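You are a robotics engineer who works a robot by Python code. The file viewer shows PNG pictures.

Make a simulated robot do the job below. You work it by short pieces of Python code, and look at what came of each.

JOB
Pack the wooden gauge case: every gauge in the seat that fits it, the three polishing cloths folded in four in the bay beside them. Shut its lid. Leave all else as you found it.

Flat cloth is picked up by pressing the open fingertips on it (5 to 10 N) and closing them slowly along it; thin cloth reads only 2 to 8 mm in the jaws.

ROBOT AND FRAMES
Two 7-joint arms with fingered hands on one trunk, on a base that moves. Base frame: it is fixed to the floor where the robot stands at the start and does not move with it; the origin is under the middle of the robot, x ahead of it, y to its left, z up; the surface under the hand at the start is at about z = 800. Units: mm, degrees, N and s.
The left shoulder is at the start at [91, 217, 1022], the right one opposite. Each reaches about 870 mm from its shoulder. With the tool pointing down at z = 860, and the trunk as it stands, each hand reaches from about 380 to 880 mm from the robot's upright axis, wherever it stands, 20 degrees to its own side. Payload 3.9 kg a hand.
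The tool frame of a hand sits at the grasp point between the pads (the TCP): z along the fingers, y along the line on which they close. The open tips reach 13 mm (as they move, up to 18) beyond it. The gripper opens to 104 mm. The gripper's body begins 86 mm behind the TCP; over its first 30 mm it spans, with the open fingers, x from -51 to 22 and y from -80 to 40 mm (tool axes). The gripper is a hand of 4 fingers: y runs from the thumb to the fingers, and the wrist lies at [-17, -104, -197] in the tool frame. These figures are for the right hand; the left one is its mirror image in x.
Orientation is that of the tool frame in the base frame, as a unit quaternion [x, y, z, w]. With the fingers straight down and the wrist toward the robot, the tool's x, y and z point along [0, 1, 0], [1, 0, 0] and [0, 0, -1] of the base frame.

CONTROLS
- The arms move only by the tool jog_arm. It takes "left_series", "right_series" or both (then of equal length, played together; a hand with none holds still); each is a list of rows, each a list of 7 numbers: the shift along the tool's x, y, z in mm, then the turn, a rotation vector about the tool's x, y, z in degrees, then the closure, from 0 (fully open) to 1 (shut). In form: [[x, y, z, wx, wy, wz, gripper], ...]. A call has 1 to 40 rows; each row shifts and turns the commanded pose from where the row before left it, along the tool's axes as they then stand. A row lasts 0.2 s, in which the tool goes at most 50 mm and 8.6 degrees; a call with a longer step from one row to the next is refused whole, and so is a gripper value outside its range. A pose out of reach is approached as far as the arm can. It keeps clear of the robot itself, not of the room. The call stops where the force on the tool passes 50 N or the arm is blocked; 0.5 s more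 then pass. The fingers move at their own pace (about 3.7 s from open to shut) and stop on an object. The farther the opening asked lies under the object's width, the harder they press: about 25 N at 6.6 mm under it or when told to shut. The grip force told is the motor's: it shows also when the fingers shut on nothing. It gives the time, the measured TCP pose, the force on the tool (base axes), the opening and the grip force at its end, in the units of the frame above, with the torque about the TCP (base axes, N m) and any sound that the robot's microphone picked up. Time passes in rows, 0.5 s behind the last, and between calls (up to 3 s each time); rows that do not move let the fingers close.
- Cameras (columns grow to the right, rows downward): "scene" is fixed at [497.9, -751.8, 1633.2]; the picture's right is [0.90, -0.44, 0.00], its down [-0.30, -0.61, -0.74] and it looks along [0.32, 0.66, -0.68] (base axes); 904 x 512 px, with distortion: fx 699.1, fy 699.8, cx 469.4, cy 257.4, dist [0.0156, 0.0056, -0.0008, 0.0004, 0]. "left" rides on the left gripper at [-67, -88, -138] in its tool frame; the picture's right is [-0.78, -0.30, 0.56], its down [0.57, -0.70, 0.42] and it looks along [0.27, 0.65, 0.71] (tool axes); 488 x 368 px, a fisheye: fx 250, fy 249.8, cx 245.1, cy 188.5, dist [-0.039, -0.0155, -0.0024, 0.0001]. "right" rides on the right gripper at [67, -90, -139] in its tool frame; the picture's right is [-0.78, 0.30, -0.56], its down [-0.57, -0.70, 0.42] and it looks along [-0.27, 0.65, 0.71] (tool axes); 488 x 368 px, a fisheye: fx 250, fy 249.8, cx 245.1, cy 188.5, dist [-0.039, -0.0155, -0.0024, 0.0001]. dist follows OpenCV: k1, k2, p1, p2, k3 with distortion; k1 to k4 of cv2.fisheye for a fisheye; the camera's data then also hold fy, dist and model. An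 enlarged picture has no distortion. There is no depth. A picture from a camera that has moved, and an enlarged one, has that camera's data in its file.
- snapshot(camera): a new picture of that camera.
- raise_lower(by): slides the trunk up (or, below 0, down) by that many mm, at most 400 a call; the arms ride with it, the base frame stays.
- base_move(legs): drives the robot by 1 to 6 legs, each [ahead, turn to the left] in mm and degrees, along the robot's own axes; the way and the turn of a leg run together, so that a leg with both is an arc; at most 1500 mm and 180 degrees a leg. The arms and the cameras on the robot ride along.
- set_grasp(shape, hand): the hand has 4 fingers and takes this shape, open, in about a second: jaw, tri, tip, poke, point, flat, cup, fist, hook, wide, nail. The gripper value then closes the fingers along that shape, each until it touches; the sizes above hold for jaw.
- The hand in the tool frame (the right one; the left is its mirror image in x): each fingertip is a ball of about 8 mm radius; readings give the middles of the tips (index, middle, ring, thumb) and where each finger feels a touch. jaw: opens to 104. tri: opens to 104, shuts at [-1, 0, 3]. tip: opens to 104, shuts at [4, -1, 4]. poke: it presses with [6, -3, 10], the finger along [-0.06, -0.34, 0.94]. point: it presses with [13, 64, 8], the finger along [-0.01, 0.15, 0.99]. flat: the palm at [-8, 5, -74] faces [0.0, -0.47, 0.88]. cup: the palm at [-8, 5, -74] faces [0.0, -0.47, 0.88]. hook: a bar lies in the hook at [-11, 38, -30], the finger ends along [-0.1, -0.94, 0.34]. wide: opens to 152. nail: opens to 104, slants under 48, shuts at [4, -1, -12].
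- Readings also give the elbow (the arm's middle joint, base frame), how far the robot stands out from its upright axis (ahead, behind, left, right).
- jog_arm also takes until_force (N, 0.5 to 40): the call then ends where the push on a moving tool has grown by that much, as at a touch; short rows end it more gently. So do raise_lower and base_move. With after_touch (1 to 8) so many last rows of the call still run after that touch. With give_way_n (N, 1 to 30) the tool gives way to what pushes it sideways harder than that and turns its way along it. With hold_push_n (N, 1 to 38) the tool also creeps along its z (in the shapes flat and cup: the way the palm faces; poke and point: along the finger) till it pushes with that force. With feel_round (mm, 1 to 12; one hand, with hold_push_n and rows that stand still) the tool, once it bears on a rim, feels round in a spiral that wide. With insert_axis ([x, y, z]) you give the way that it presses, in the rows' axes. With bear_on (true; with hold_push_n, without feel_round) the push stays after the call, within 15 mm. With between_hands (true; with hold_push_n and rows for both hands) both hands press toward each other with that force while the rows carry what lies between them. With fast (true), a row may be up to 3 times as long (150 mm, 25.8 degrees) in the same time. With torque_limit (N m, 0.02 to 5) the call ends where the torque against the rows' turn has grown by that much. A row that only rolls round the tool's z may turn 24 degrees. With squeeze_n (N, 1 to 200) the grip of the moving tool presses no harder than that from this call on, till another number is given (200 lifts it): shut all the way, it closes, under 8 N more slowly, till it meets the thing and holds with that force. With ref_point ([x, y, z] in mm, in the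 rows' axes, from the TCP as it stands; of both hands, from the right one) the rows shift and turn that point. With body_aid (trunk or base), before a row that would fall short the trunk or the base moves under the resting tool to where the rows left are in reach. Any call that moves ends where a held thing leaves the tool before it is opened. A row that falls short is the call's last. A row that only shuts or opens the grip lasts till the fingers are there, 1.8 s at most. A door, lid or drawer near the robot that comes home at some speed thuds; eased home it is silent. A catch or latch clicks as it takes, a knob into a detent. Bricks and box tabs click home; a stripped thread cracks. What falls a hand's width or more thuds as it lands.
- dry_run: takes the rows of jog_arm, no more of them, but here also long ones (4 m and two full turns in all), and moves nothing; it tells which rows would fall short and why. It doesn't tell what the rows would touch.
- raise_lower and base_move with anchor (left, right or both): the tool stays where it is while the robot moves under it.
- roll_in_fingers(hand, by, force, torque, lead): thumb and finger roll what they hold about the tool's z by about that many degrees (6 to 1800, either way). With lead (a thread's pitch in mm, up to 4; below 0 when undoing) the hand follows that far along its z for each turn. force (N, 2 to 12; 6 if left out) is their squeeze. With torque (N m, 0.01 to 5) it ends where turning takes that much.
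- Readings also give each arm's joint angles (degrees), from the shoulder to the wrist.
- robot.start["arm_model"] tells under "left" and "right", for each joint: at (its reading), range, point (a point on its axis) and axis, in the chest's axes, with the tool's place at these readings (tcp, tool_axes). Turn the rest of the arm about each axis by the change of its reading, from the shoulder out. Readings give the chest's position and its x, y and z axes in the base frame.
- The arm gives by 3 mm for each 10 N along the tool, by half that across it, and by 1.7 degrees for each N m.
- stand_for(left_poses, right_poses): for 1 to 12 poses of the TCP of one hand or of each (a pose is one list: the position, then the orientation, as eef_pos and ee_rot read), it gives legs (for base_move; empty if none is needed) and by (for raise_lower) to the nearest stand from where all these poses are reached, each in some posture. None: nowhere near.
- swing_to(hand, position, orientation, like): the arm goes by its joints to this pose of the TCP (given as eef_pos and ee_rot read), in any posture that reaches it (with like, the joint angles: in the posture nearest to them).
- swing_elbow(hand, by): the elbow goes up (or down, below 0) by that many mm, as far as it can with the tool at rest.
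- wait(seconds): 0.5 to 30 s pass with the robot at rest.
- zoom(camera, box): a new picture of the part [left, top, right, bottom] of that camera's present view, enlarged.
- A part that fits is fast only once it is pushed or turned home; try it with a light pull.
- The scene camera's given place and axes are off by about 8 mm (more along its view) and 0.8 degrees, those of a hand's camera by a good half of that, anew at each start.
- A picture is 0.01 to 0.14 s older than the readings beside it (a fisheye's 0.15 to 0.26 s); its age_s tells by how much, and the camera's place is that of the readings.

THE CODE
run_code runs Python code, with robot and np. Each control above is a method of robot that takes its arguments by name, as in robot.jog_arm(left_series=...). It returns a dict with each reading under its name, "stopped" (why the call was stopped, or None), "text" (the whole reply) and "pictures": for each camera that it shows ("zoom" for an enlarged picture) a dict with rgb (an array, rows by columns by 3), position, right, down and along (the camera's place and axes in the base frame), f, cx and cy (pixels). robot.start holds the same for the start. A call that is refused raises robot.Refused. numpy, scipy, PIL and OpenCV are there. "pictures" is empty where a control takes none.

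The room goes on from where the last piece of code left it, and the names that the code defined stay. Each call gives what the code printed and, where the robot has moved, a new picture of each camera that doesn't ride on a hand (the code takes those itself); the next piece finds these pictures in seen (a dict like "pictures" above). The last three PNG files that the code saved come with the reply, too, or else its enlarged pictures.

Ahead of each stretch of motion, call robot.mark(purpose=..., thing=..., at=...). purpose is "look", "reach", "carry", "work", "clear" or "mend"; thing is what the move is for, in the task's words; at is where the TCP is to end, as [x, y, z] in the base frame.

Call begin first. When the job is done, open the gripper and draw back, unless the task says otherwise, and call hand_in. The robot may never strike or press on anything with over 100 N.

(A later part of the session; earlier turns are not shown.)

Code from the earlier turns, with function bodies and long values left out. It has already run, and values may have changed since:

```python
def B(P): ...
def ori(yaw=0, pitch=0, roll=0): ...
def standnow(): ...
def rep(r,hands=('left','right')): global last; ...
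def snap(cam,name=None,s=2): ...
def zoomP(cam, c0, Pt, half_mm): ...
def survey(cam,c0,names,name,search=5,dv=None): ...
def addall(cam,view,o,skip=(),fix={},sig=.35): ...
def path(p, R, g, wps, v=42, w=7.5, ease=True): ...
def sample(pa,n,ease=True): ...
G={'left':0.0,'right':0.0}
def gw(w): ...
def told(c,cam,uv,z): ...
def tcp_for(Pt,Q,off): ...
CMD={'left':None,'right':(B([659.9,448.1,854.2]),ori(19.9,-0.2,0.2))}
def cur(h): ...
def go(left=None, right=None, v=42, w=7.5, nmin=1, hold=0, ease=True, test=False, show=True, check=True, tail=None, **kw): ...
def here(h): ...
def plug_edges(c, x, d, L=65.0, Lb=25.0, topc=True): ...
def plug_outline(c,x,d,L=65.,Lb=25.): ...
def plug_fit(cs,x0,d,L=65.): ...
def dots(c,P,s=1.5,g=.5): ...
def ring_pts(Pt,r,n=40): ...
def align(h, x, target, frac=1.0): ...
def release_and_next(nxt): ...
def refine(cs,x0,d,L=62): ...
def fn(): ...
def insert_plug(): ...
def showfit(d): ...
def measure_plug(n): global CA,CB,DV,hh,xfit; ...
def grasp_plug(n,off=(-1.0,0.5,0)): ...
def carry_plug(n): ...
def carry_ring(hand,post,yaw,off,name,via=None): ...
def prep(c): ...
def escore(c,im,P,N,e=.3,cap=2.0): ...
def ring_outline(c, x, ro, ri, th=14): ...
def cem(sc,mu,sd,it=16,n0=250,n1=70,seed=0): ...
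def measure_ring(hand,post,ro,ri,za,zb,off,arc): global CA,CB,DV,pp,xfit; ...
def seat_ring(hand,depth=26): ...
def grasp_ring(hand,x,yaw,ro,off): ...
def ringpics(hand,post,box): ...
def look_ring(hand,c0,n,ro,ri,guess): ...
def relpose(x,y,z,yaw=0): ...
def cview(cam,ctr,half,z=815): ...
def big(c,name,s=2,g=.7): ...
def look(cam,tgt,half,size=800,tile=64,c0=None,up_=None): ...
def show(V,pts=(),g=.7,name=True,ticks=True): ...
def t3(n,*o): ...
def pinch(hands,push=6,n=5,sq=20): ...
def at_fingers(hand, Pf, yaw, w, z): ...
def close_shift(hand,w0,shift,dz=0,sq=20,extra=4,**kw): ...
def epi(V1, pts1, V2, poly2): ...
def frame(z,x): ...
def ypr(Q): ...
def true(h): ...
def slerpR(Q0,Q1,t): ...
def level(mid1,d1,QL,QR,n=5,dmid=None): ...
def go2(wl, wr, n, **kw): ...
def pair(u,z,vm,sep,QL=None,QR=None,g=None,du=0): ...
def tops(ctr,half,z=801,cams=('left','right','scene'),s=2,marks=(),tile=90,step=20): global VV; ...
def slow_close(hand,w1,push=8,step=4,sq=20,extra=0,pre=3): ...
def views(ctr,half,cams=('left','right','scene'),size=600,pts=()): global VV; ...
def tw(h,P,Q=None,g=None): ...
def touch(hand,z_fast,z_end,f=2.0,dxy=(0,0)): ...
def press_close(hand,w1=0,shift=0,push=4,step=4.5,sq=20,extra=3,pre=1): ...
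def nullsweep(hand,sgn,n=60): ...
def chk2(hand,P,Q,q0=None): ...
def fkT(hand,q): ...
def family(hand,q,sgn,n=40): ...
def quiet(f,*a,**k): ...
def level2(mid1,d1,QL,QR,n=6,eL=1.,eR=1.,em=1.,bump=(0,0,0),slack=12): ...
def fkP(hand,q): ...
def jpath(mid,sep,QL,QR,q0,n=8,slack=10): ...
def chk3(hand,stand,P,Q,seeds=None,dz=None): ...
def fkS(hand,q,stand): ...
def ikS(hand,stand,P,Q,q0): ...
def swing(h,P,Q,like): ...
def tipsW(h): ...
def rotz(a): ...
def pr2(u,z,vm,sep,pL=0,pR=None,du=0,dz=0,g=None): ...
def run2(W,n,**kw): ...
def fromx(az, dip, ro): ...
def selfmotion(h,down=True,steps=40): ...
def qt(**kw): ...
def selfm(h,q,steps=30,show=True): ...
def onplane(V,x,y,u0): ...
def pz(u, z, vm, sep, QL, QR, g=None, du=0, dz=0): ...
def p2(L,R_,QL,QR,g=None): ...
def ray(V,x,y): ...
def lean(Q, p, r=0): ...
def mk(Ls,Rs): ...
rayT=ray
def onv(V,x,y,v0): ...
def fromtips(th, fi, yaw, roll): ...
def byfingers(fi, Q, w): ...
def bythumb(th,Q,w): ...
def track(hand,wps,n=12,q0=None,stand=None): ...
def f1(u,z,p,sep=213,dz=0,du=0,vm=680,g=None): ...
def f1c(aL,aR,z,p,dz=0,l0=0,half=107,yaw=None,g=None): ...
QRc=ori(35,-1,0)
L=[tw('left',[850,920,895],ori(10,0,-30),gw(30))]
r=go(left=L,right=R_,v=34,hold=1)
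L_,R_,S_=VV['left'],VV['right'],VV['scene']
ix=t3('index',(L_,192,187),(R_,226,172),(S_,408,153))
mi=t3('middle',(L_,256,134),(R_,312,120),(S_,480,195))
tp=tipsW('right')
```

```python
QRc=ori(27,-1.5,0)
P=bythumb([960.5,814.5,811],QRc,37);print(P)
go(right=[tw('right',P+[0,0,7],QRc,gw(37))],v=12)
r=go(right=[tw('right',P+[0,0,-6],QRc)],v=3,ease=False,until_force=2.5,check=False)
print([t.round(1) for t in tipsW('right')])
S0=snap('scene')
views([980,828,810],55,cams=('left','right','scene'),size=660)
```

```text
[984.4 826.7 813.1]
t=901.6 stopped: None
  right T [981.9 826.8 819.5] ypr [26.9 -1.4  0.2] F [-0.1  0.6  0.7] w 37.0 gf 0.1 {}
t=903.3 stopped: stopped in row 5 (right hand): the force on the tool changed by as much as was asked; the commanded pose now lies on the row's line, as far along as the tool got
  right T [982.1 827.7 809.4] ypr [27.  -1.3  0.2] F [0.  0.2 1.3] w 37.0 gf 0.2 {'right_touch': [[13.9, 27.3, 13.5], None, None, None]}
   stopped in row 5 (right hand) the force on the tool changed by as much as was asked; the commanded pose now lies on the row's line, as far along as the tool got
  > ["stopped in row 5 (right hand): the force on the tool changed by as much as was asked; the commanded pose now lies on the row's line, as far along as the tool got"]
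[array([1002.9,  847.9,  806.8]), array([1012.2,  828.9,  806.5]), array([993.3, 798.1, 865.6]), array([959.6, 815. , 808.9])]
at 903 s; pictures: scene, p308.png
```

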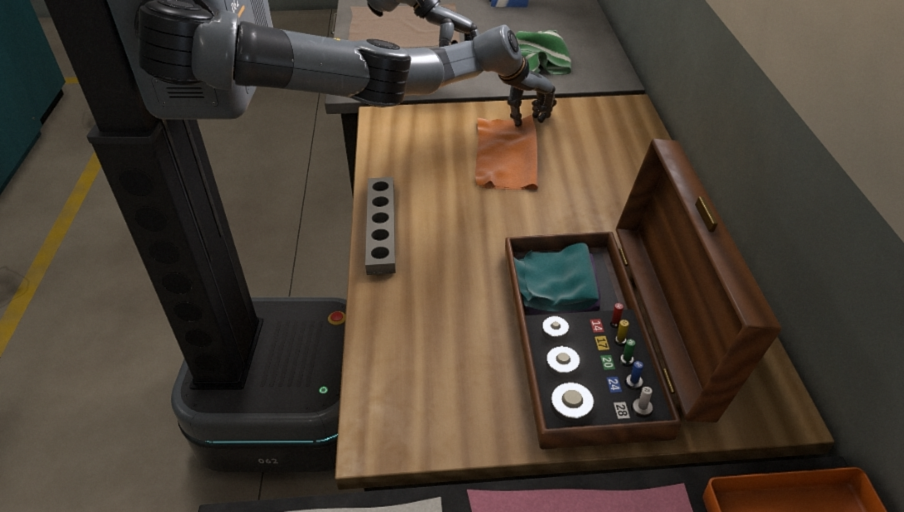

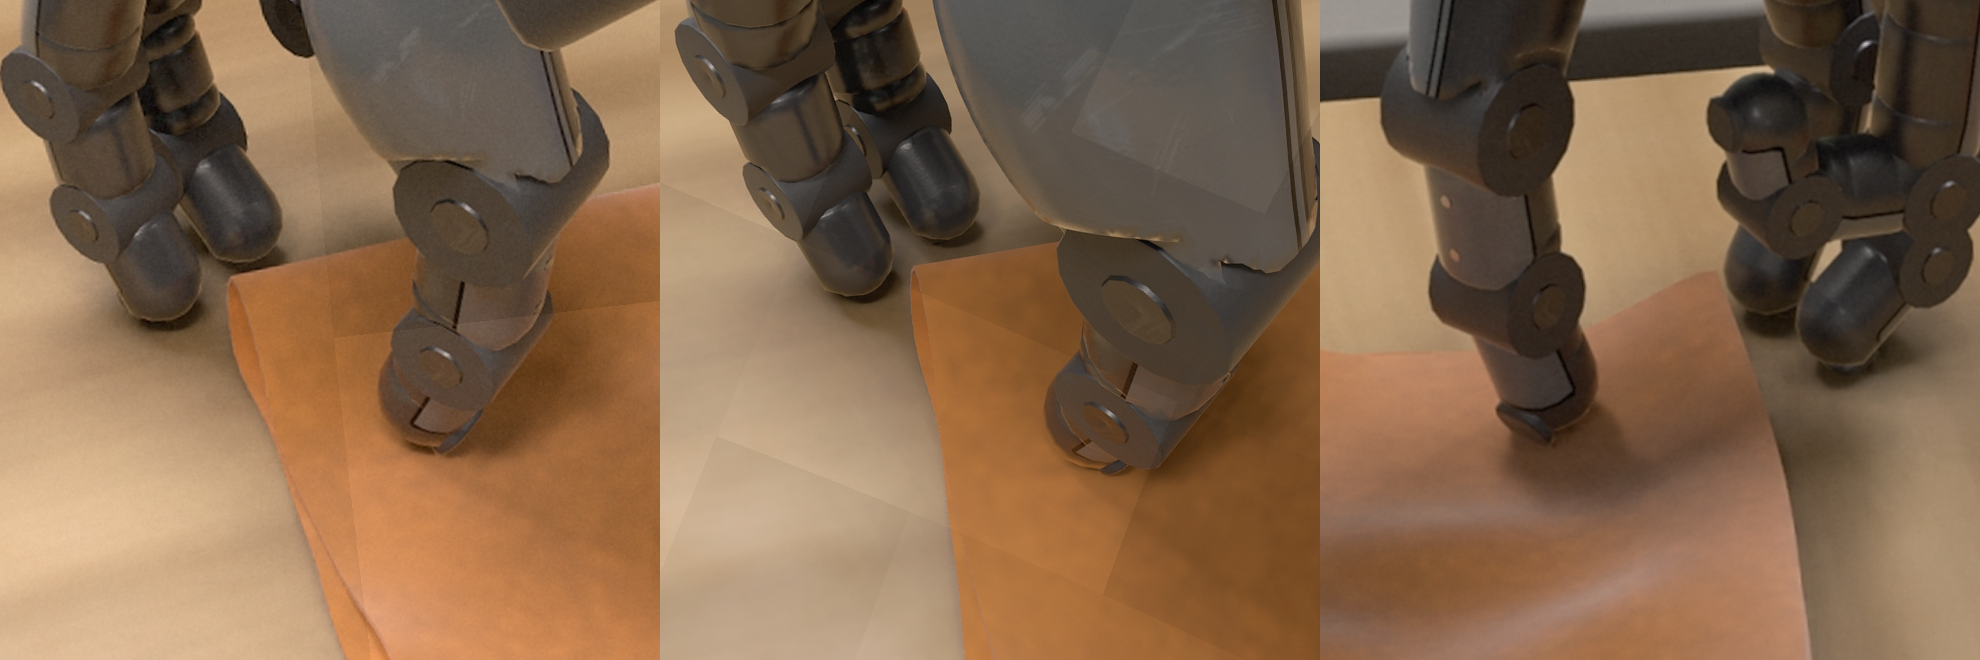

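```python
r=press_close('right',w1=12,shift=-11,push=5,extra=1)
print([t.round(1) for t in tipsW('right')])
S0=snap('scene')
views([975,825,812],50,cams=('left','right','scene'),size=660)
```

```text
t=905.4 stopped: None
  right T [972.7 822.5 808.1] ypr [26.9 -1.1  0.2] F [1.3 0.9 6.6] w 9.2 gf 1.9 {'right_touch': [[11.6, 11.0, 11.5], None, None, None]}
[[7.5, 11.1, 3.2], [-11.1, 9.7, 3.4], [-30.8, -5.1, -64.2], [1.2, -6.1, 1.2]]
[array([981.1, 834.2, 806.7]), array([988.3, 817. , 806.5]), array([985.3, 793.1, 874.3]), array([968.7, 820.8, 809. ])]
at 906 s; pictures: scene, p309.png
```

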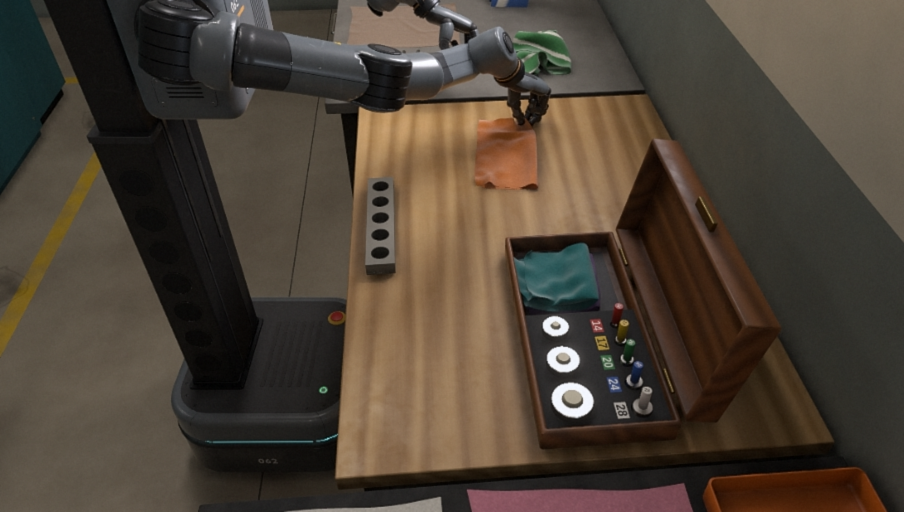

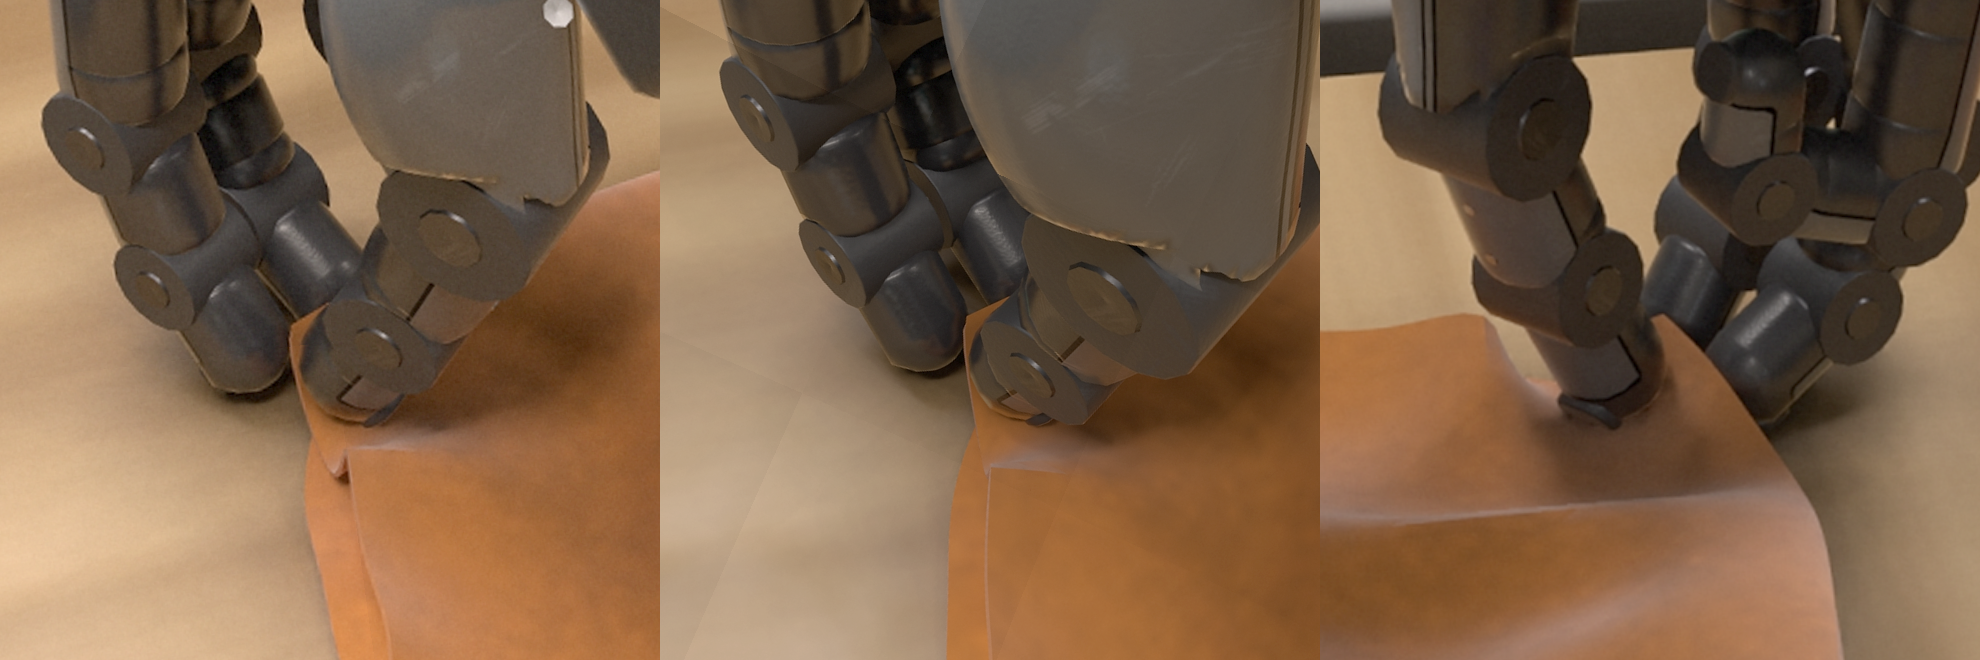

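```python
tops([930,800],80,s=4,z=803)
views([975,828,812],28,cams=('left','scene'),size=800)
```

```text
at 906 s; pictures: p310.png, p311.png
```

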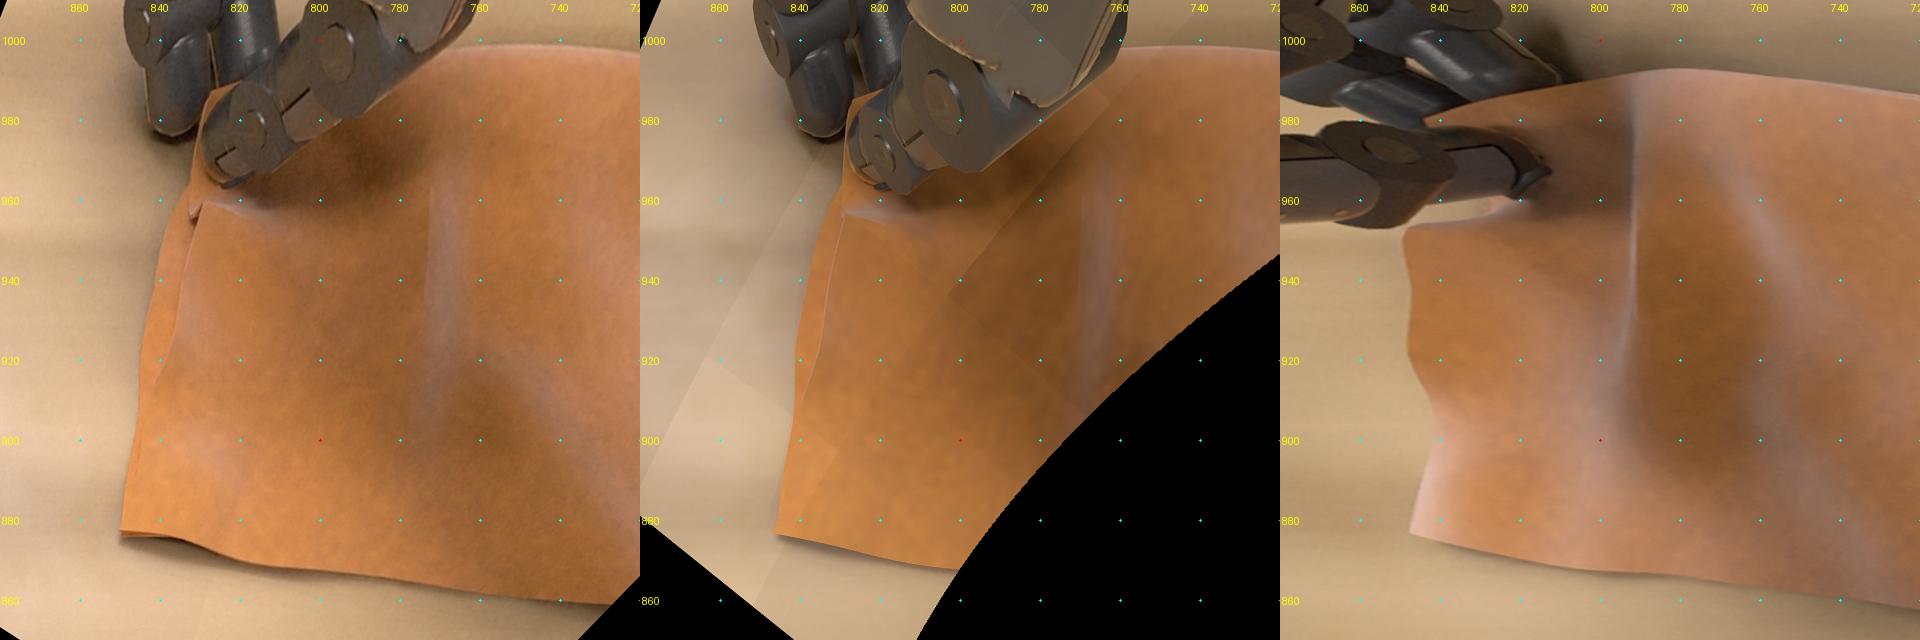

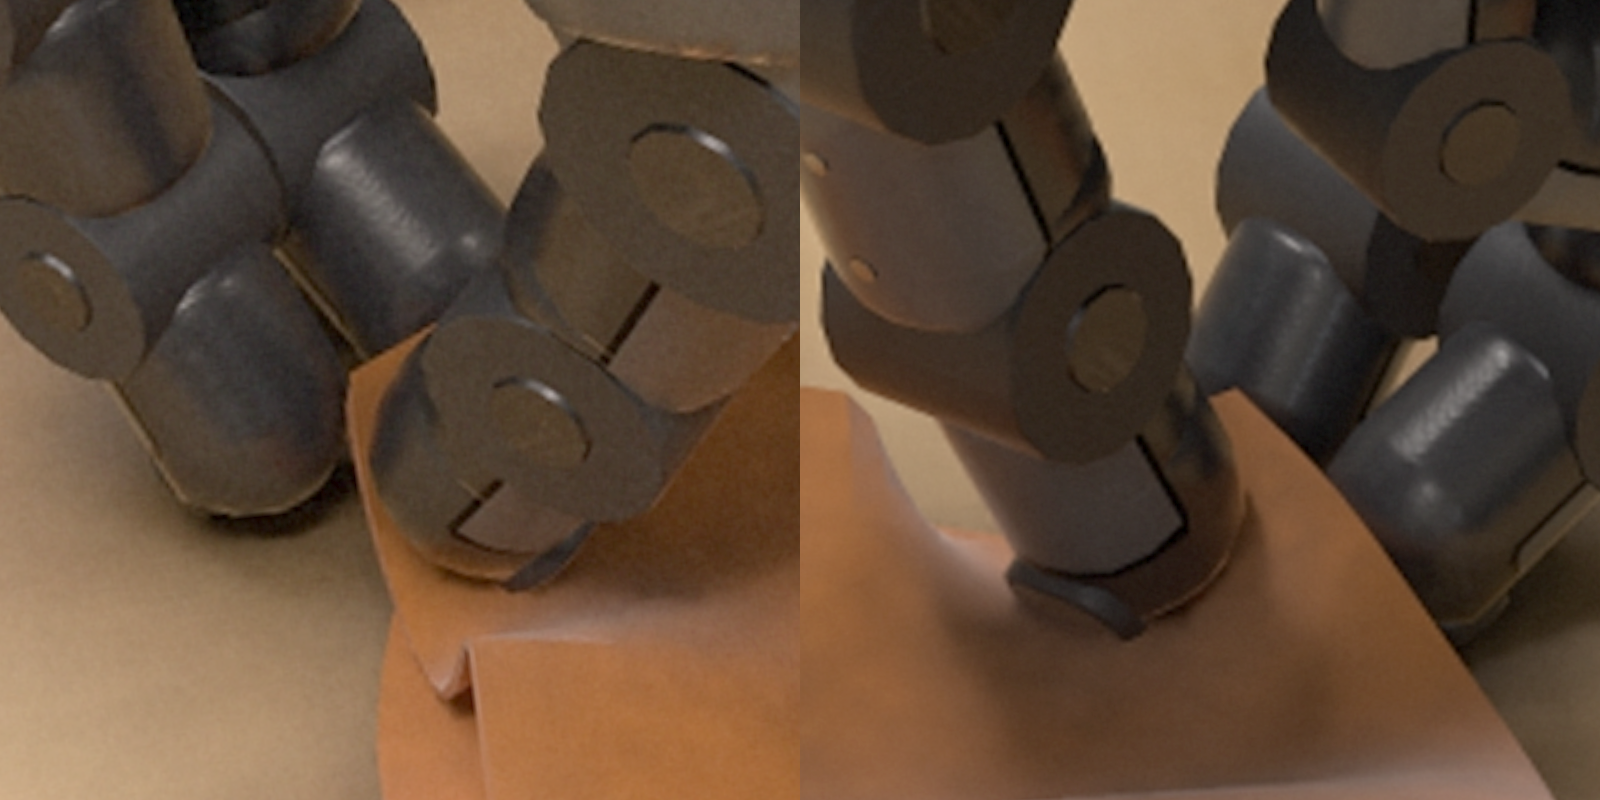

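```python
robot.mark(purpose='mend',thing='crease corner of the orange polishing cloth',at=B([958,810,811]).tolist())
QRc=ori(22,1.5,0)
P=bythumb([948,806,811],QRc,34);print(P)
go(right=[tw('right',true('right')+[1,0,9],None,gw(18)),tw('right',P+[0,0,10],QRc,gw(34))],nmin=6)
r=go(right=[tw('right',P+[0,0,-8],QRc)],v=3.5,ease=False,until_force=2.5,check=False)
print([t.round(1) for t in tipsW('right')])
S0=snap('scene')
views([970,820,810],50,cams=('left','right','scene'),size=660)
```

```text
[971.4 815.4 814.5]
t=907.3 stopped: None
  right T [969.6 814.4 819.5] ypr [21.9  1.3 -0.3] F [-0.2  0.2  0.6] w 32.9 gf 0.0 {}
t=908.8 stopped: stopped in row 5 (right hand): the force on the tool changed by as much as was asked; the commanded pose now lies on the row's line, as far along as the tool got
  right T [968.9 815.2 810.4] ypr [22.   1.2 -0.3] F [-0.3  0.2  0.9] w 33.3 gf 0.1 {}
   stopped in row 5 (right hand) the force on the tool changed by as much as was asked; the commanded pose now lies on the row's line, as far along as the tool got
  > ["stopped in row 5 (right hand): the force on the tool changed by as much as was asked; the commanded pose now lies on the row's line, as far along as the tool got"]
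[array([991.2, 833.6, 809.2]), array([997.8, 814.5, 809.4]), array([974.4, 784.7, 866.3]), array([947.2, 805.2, 809. ])]
at 909 s; pictures: scene, p312.png
```

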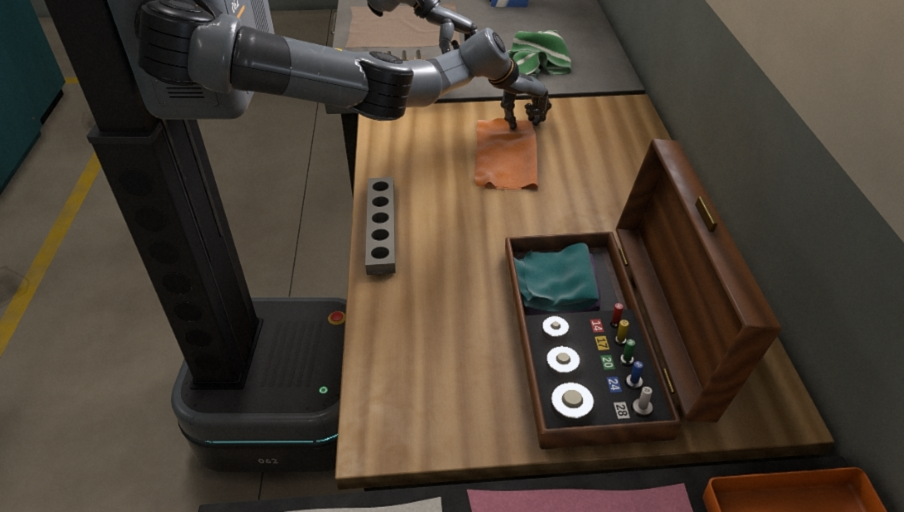

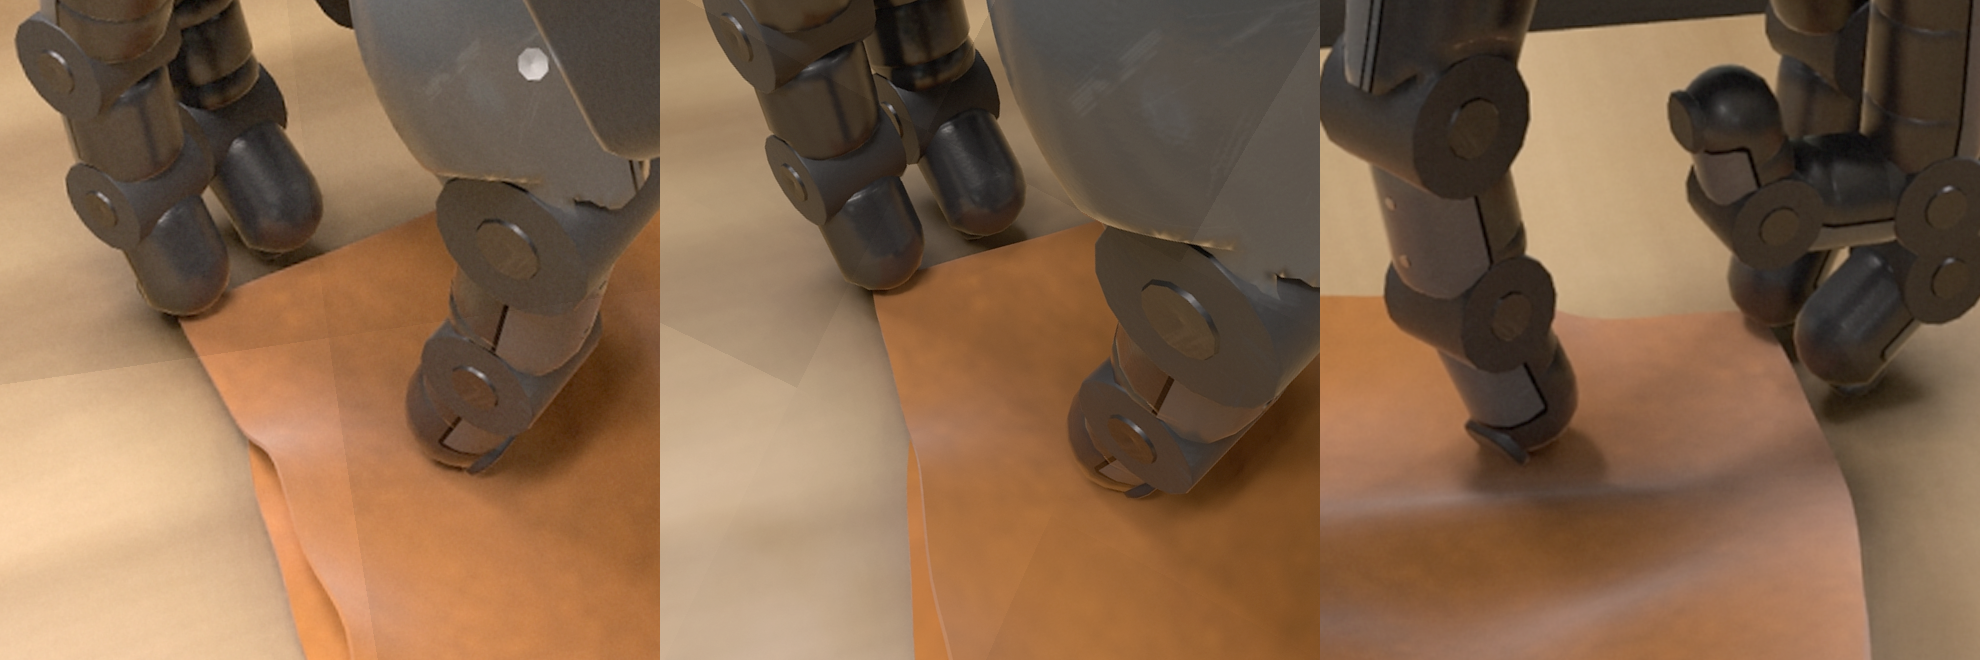

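```python
rows=[[0,2.5,0,0,0,0,gw(38.5)],[0,2.5,0,0,0,0,gw(43.5)],[0,0,0,0,0,0,gw(43.5)],[0,0,0,0,0,0,gw(43.5)]]
r=robot.jog_arm(right_series=rows,hold_push_n=3.5);G['right']=gw(43.5);CMD['right']=None;rep(r,('right',))
print([t.round(1) for t in tipsW('right')])
S0=snap('scene')
views([975,820,810],50,cams=('left','right','scene'),size=660)
```

```text
t=910.1 stopped: None
  right T [974.  817.  810.5] ypr [22.   1.2 -0.3] F [0.5 0.5 4.6] w 44.4 gf 0.1 {'right_mean force': [0.54, 0.38, 3.59]}
[array([1000.5,  836.6,  809. ]), array([1008. ,  818.1,  809.2]), array([979.5, 786.4, 866.4]), array([946.4, 804.9, 809. ])]
at 910 s; pictures: scene, p313.png
```

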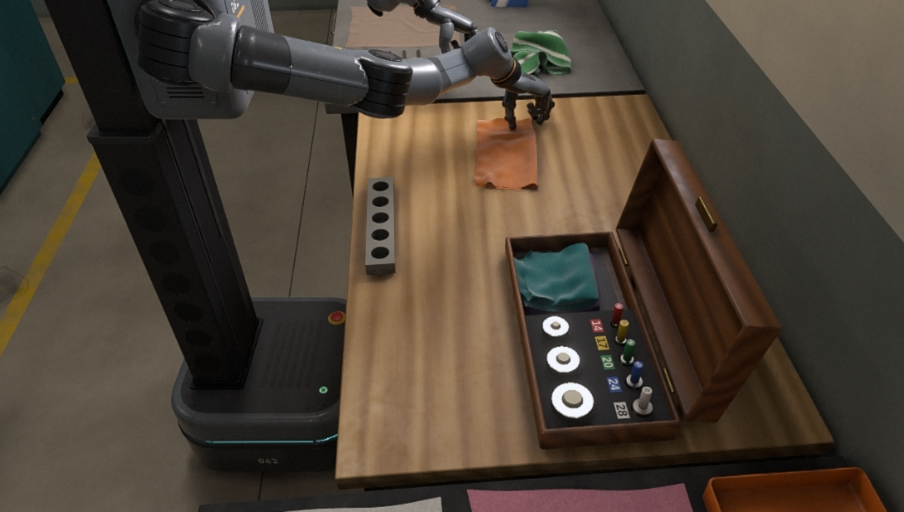

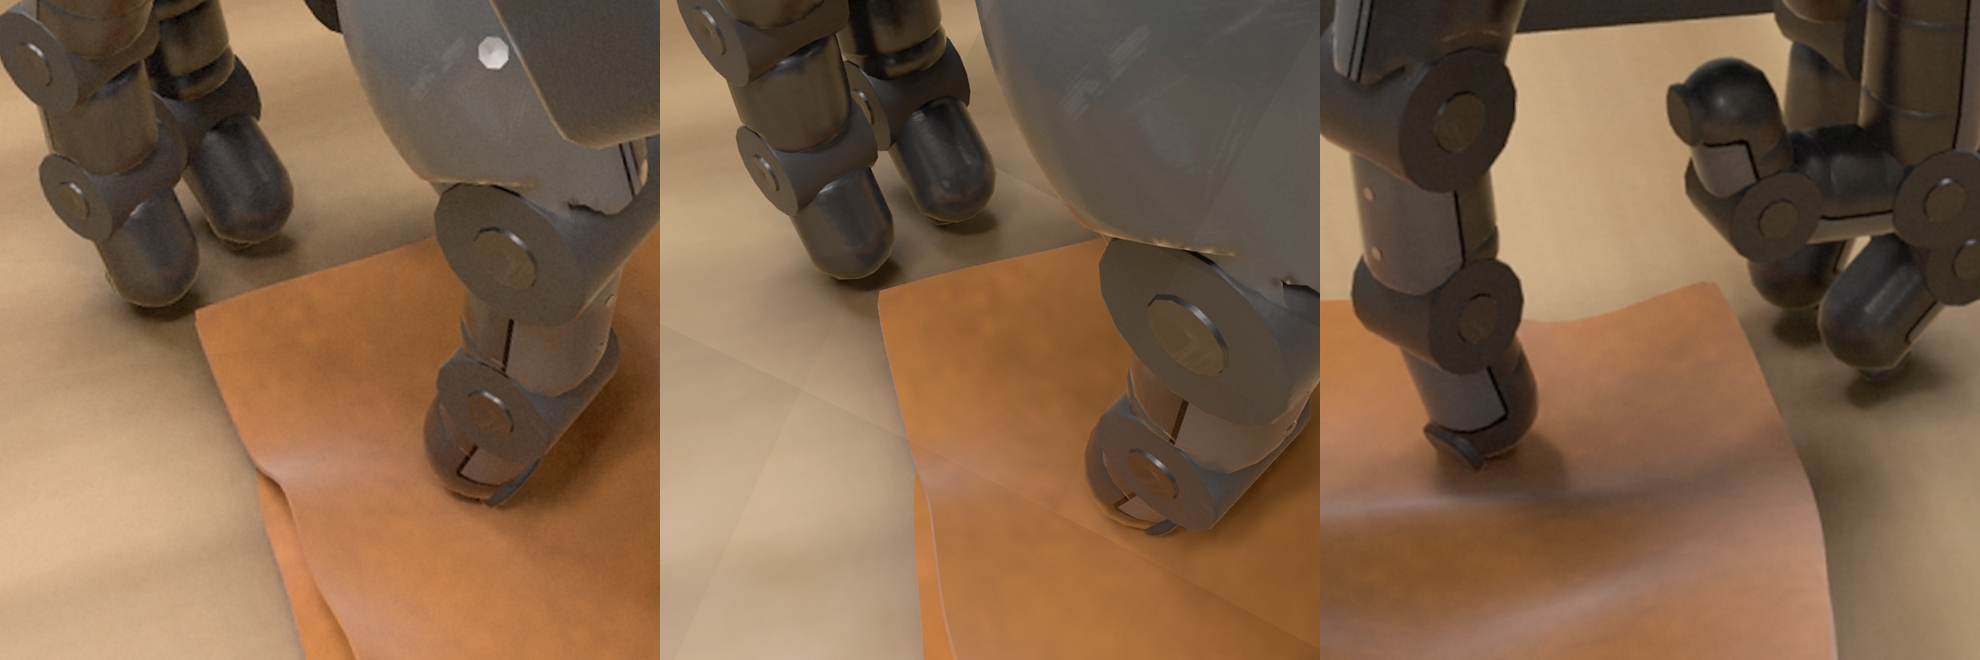

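```python
n=7;rows=[[0,0,0,1.1,0,0,G['right']]]+[[0,-12/n,0,0,0,0,gw(43.5-(43.5-14)*(k+1)/n)] for k in range(n)]+[[0]*6+[gw(14)]]
r=robot.jog_arm(right_series=rows,hold_push_n=4.5,squeeze_n=20);G['right']=gw(14);CMD['right']=None;rep(r,('right',))
print([t.round(1) for t in tipsW('right')])
S0=snap('scene')
views([962,818,812],50,cams=('left','right','scene'),size=660)
```

```text
t=912.4 stopped: None
  right T [963.7 812.6 808.6] ypr [21.8  0.3 -0.2] F [1.  0.6 7.1] w 10.4 gf 1.5 {'right_touch': [[11.7, 11.0, 11.5], None, None, None]}
[array([972.3, 823.6, 807.1]), array([979.6, 806.5, 807.7]), array([971.4, 783.4, 872.4]), array([957.6, 810.3, 809.8])]
at 913 s; pictures: scene, p314.png
```

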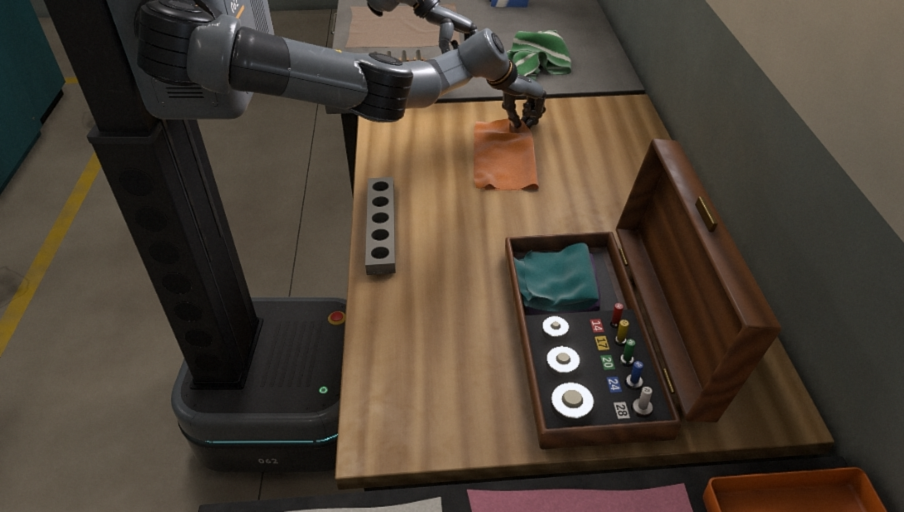

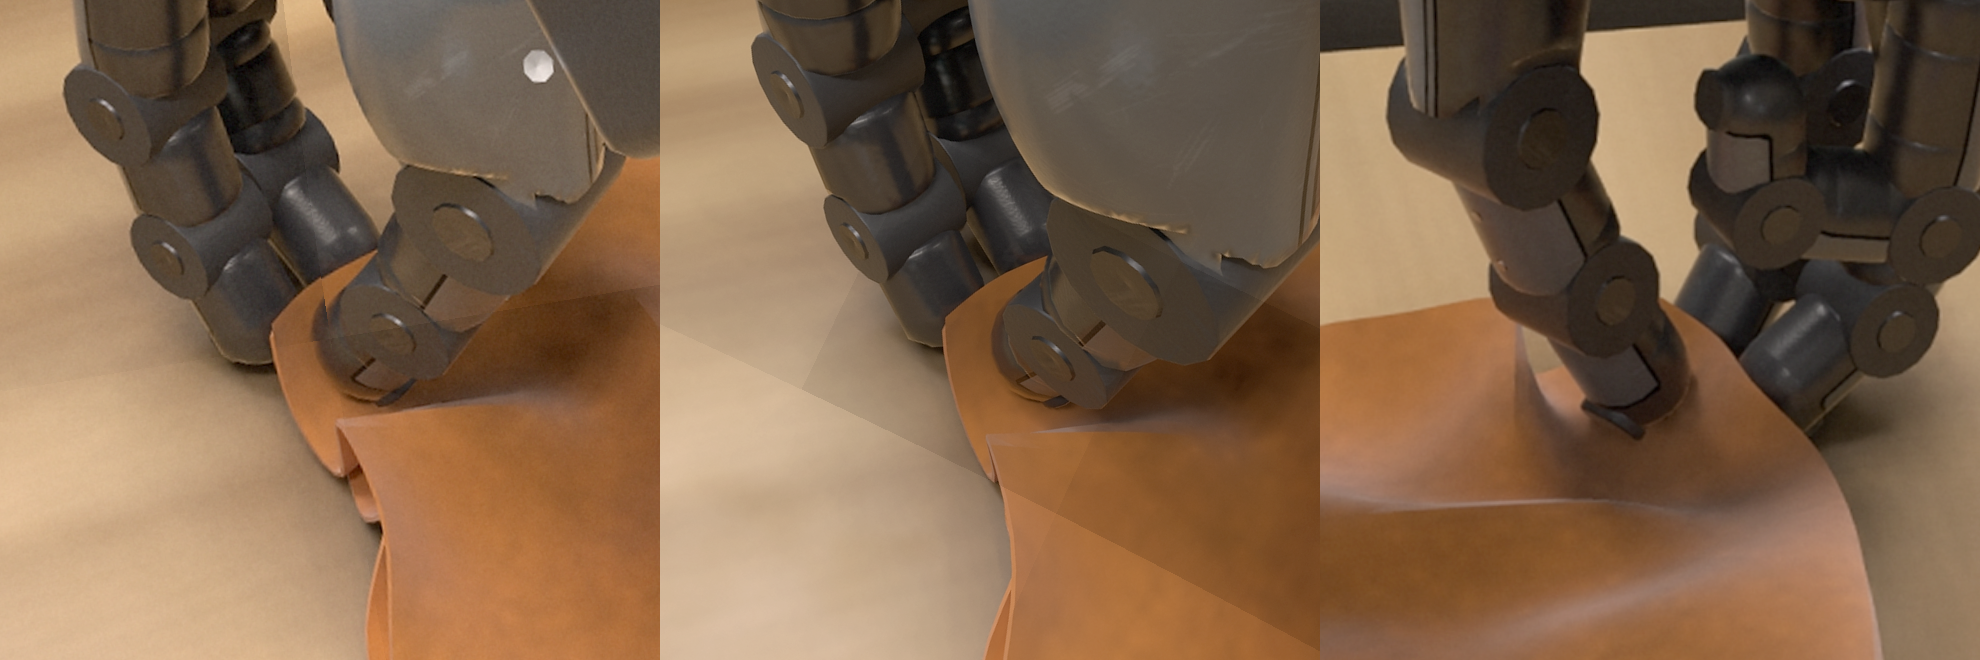

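```python
L_,R_,S_=VV['left'],VV['right'],VV['scene']
epi(L_,[(273,327),(300,294),(335,272),(370,253)],S_,[(320,295),(345,300),(380,320),(410,350),(450,392),(490,432)])
rows=[[0,0,0,-5,0,0,G['right']]]+[[0,-.7,0,0,0,0,gw(14-14*(k+1)/3)] for k in range(3)]+[[0]*6+[1.]]*3
r=robot.jog_arm(right_series=rows,hold_push_n=3.5,squeeze_n=20);G['right']=1.;CMD['right']=None;rep(r,('right',))
print(r['right_fingertips'])
robot.mark(purpose='work',thing='orange polishing cloth',at=B([945,805,850]).tolist())
p=true('right')
r=go(right=[tw('right',p+[-1,0,12]),tw('right',p+[-4,-2,36],ori(24,3,0))],nmin=5,hold=1)
print(r['right_fingertips'])
S0=snap('scene')
views([935,810,822],75,cams=('left','right','scene'),size=660)
```

```text
(273, 327) [966.1 825.6 812. ] [0. 0.] [348.  301.7]
(300, 294) [974.4 817.2 807.8] [0.2 0.2] [409.8 349.8]
(335, 272) [973.4 811.7 811.2] [0.2 0.2] [409.8 349.8]
(370, 253) [978.  803.5 808.1] [0. 0.] [449.8 391.8]
t=914.7 stopped: None
  right T [960.7 812.  808.6] ypr [21.9  5.3 -0.2] F [0.7 0.6 5. ] w 3.0 gf 20.0 {'right_mean force': [0.54, 0.79, 3.93]}
[[8.3, 9.3, 2.0], [-11.0, 6.7, 2.1], [-30.2, -4.7, -63.9], [0.7, -2.3, -0.7]]
t=916.1 stopped: None
  right T [956.4 810.1 842.6] ypr [24.   3.   0.2] F [-0.6  0.3  0.3] w 3.0 gf 20.0 {}
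[[8.3, 9.3, 2.0], [-11.2, 5.9, 2.2], [-30.1, -3.7, -64.2], [0.5, -2.8, 1.2]]
at 916 s; pictures: scene, p315.png
```

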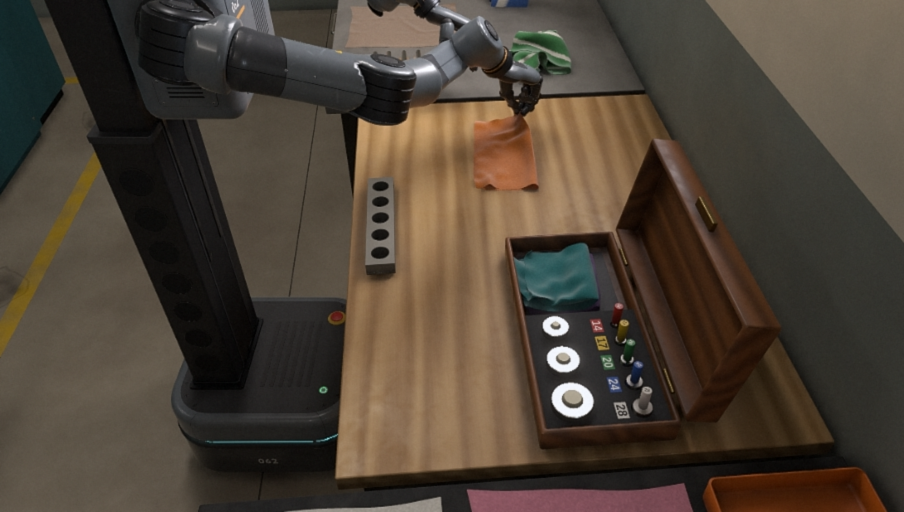

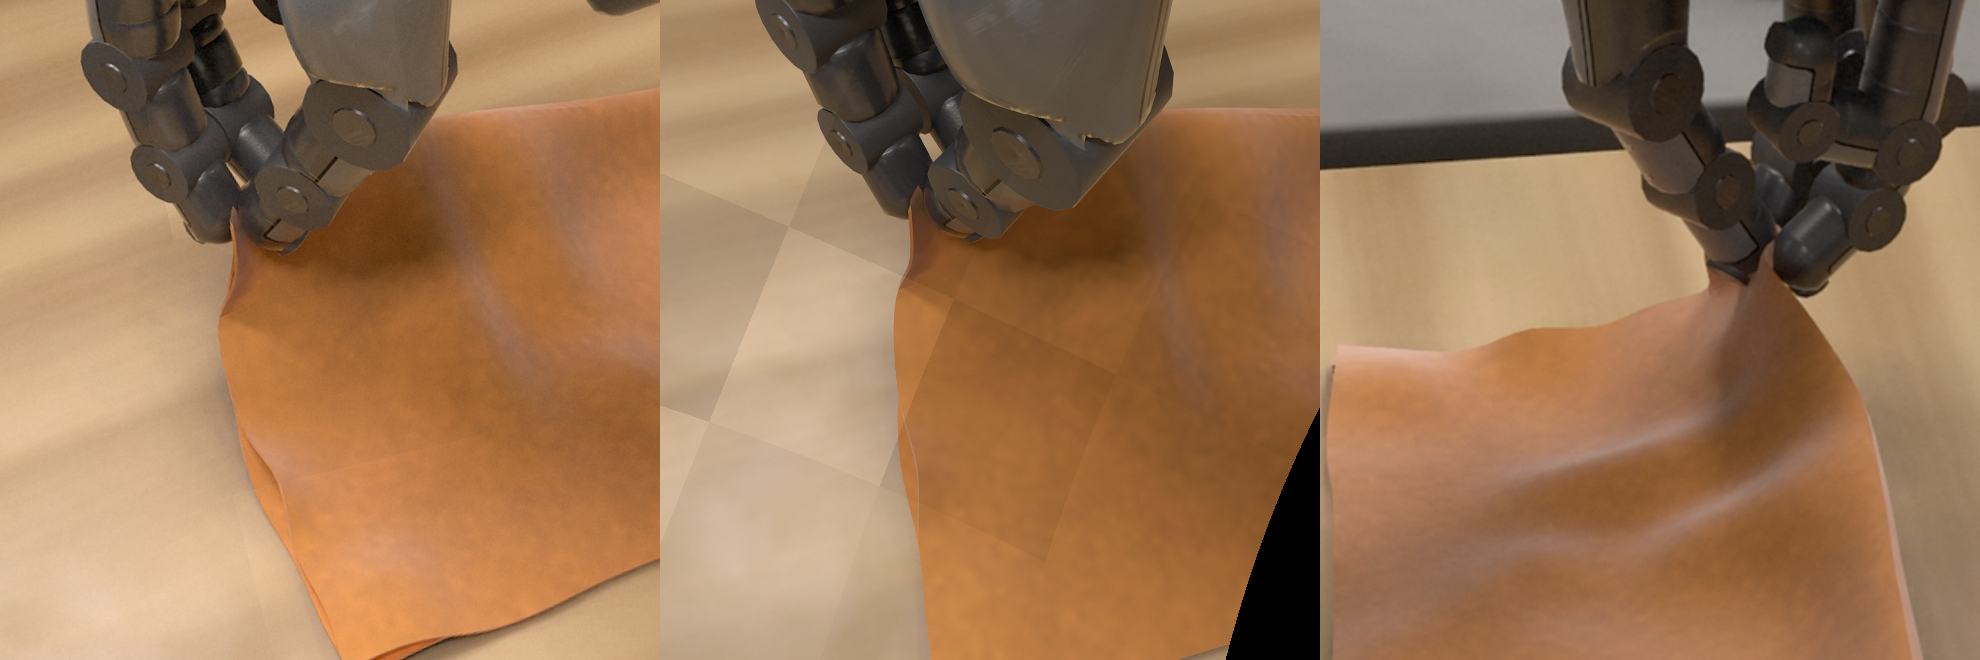

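```python
views([960,813,843],24,cams=('left','right','scene'),size=660,pts=[tipsW('right')[i] for i in (0,1,3)])
```

```text
at 916 s; pictures: p316.png
```

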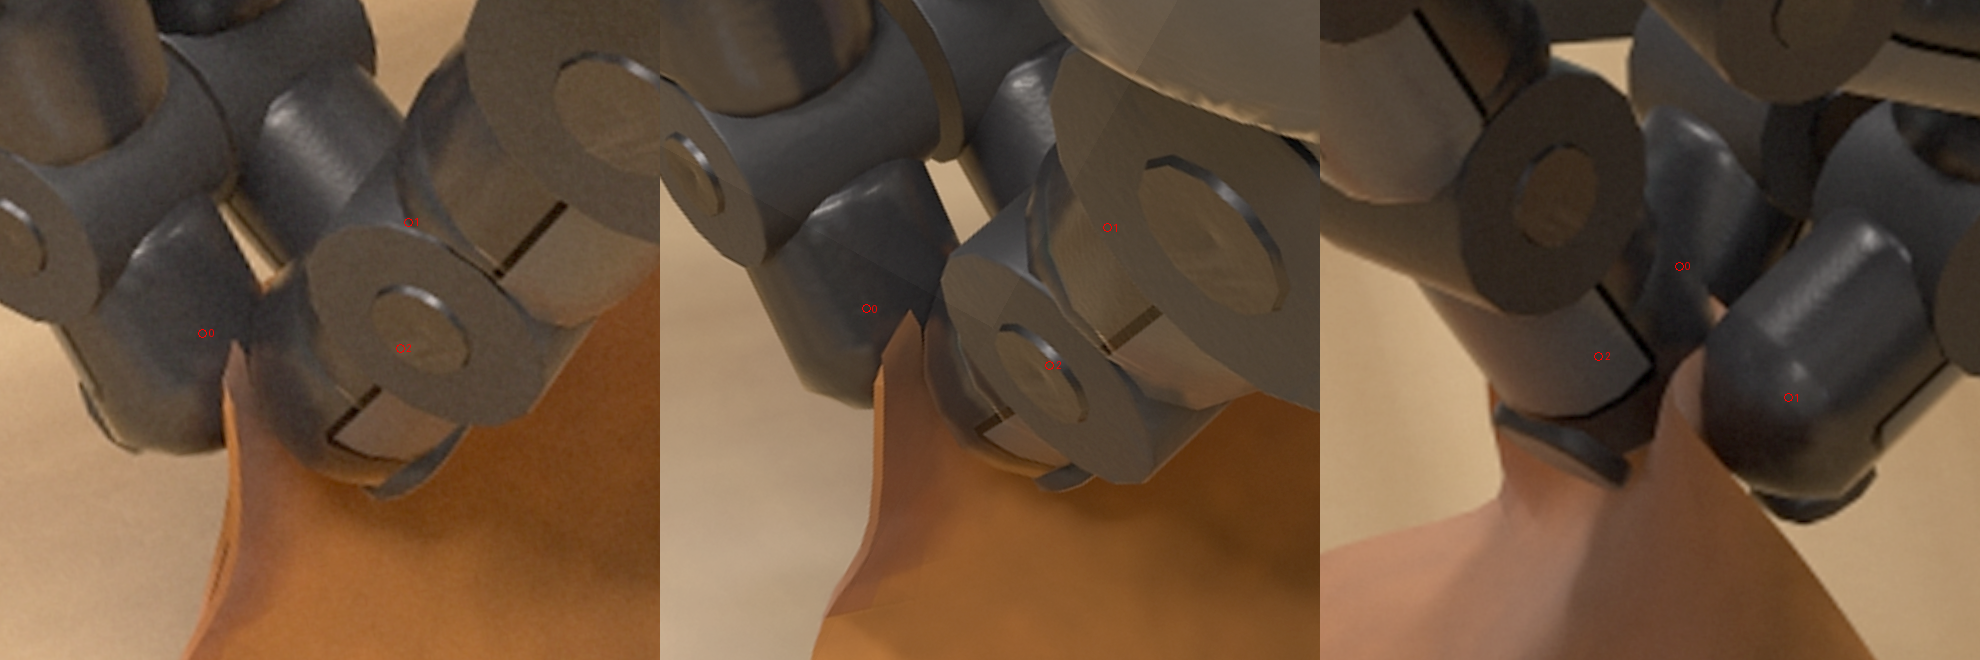

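```python
robot.mark(purpose='reach',thing='free corners of the orange polishing cloth',at=B([893,822,815]).tolist())
R_=[tw('right',[940,806,862],ori(27,2,0)),tw('right',[915,800,876],ori(30,0,0))]
L=[tw('left',[885,895,850],ori(8,8,-44),gw(34))]
print(qt(left=L,right=R_))
r=go(left=L,right=R_,nmin=7,hold=1)
print(r['left_joint angles'],r['right_fingertips'])
S0=snap('scene')
views([895,820,830],65,cams=('left','right','scene'),size=660)
```

```text
(True, "3 rows: ['every row is in reach']")
t=917.9 stopped: None
  left T [887.  894.8 852.8] ypr [  8.   8. -44.] F [ 0.1  0.5 -0.9] w 32.2 gf 0.0 {}
  right T [912.9 799.6 873.2] ypr [30.  -0.  -0.2] F [0.  0.4 0.5] w 3.0 gf 20.2 {}
[-6.2, 76.0, -31.6, 111.6, -8.2, -3.9, 122.2] [[8.3, 9.3, 2.0], [-10.5, 5.4, 2.0], [-30.1, -3.7, -64.2], [0.5, -2.8, 1.2]]
at 918 s; pictures: scene, p317.png
```

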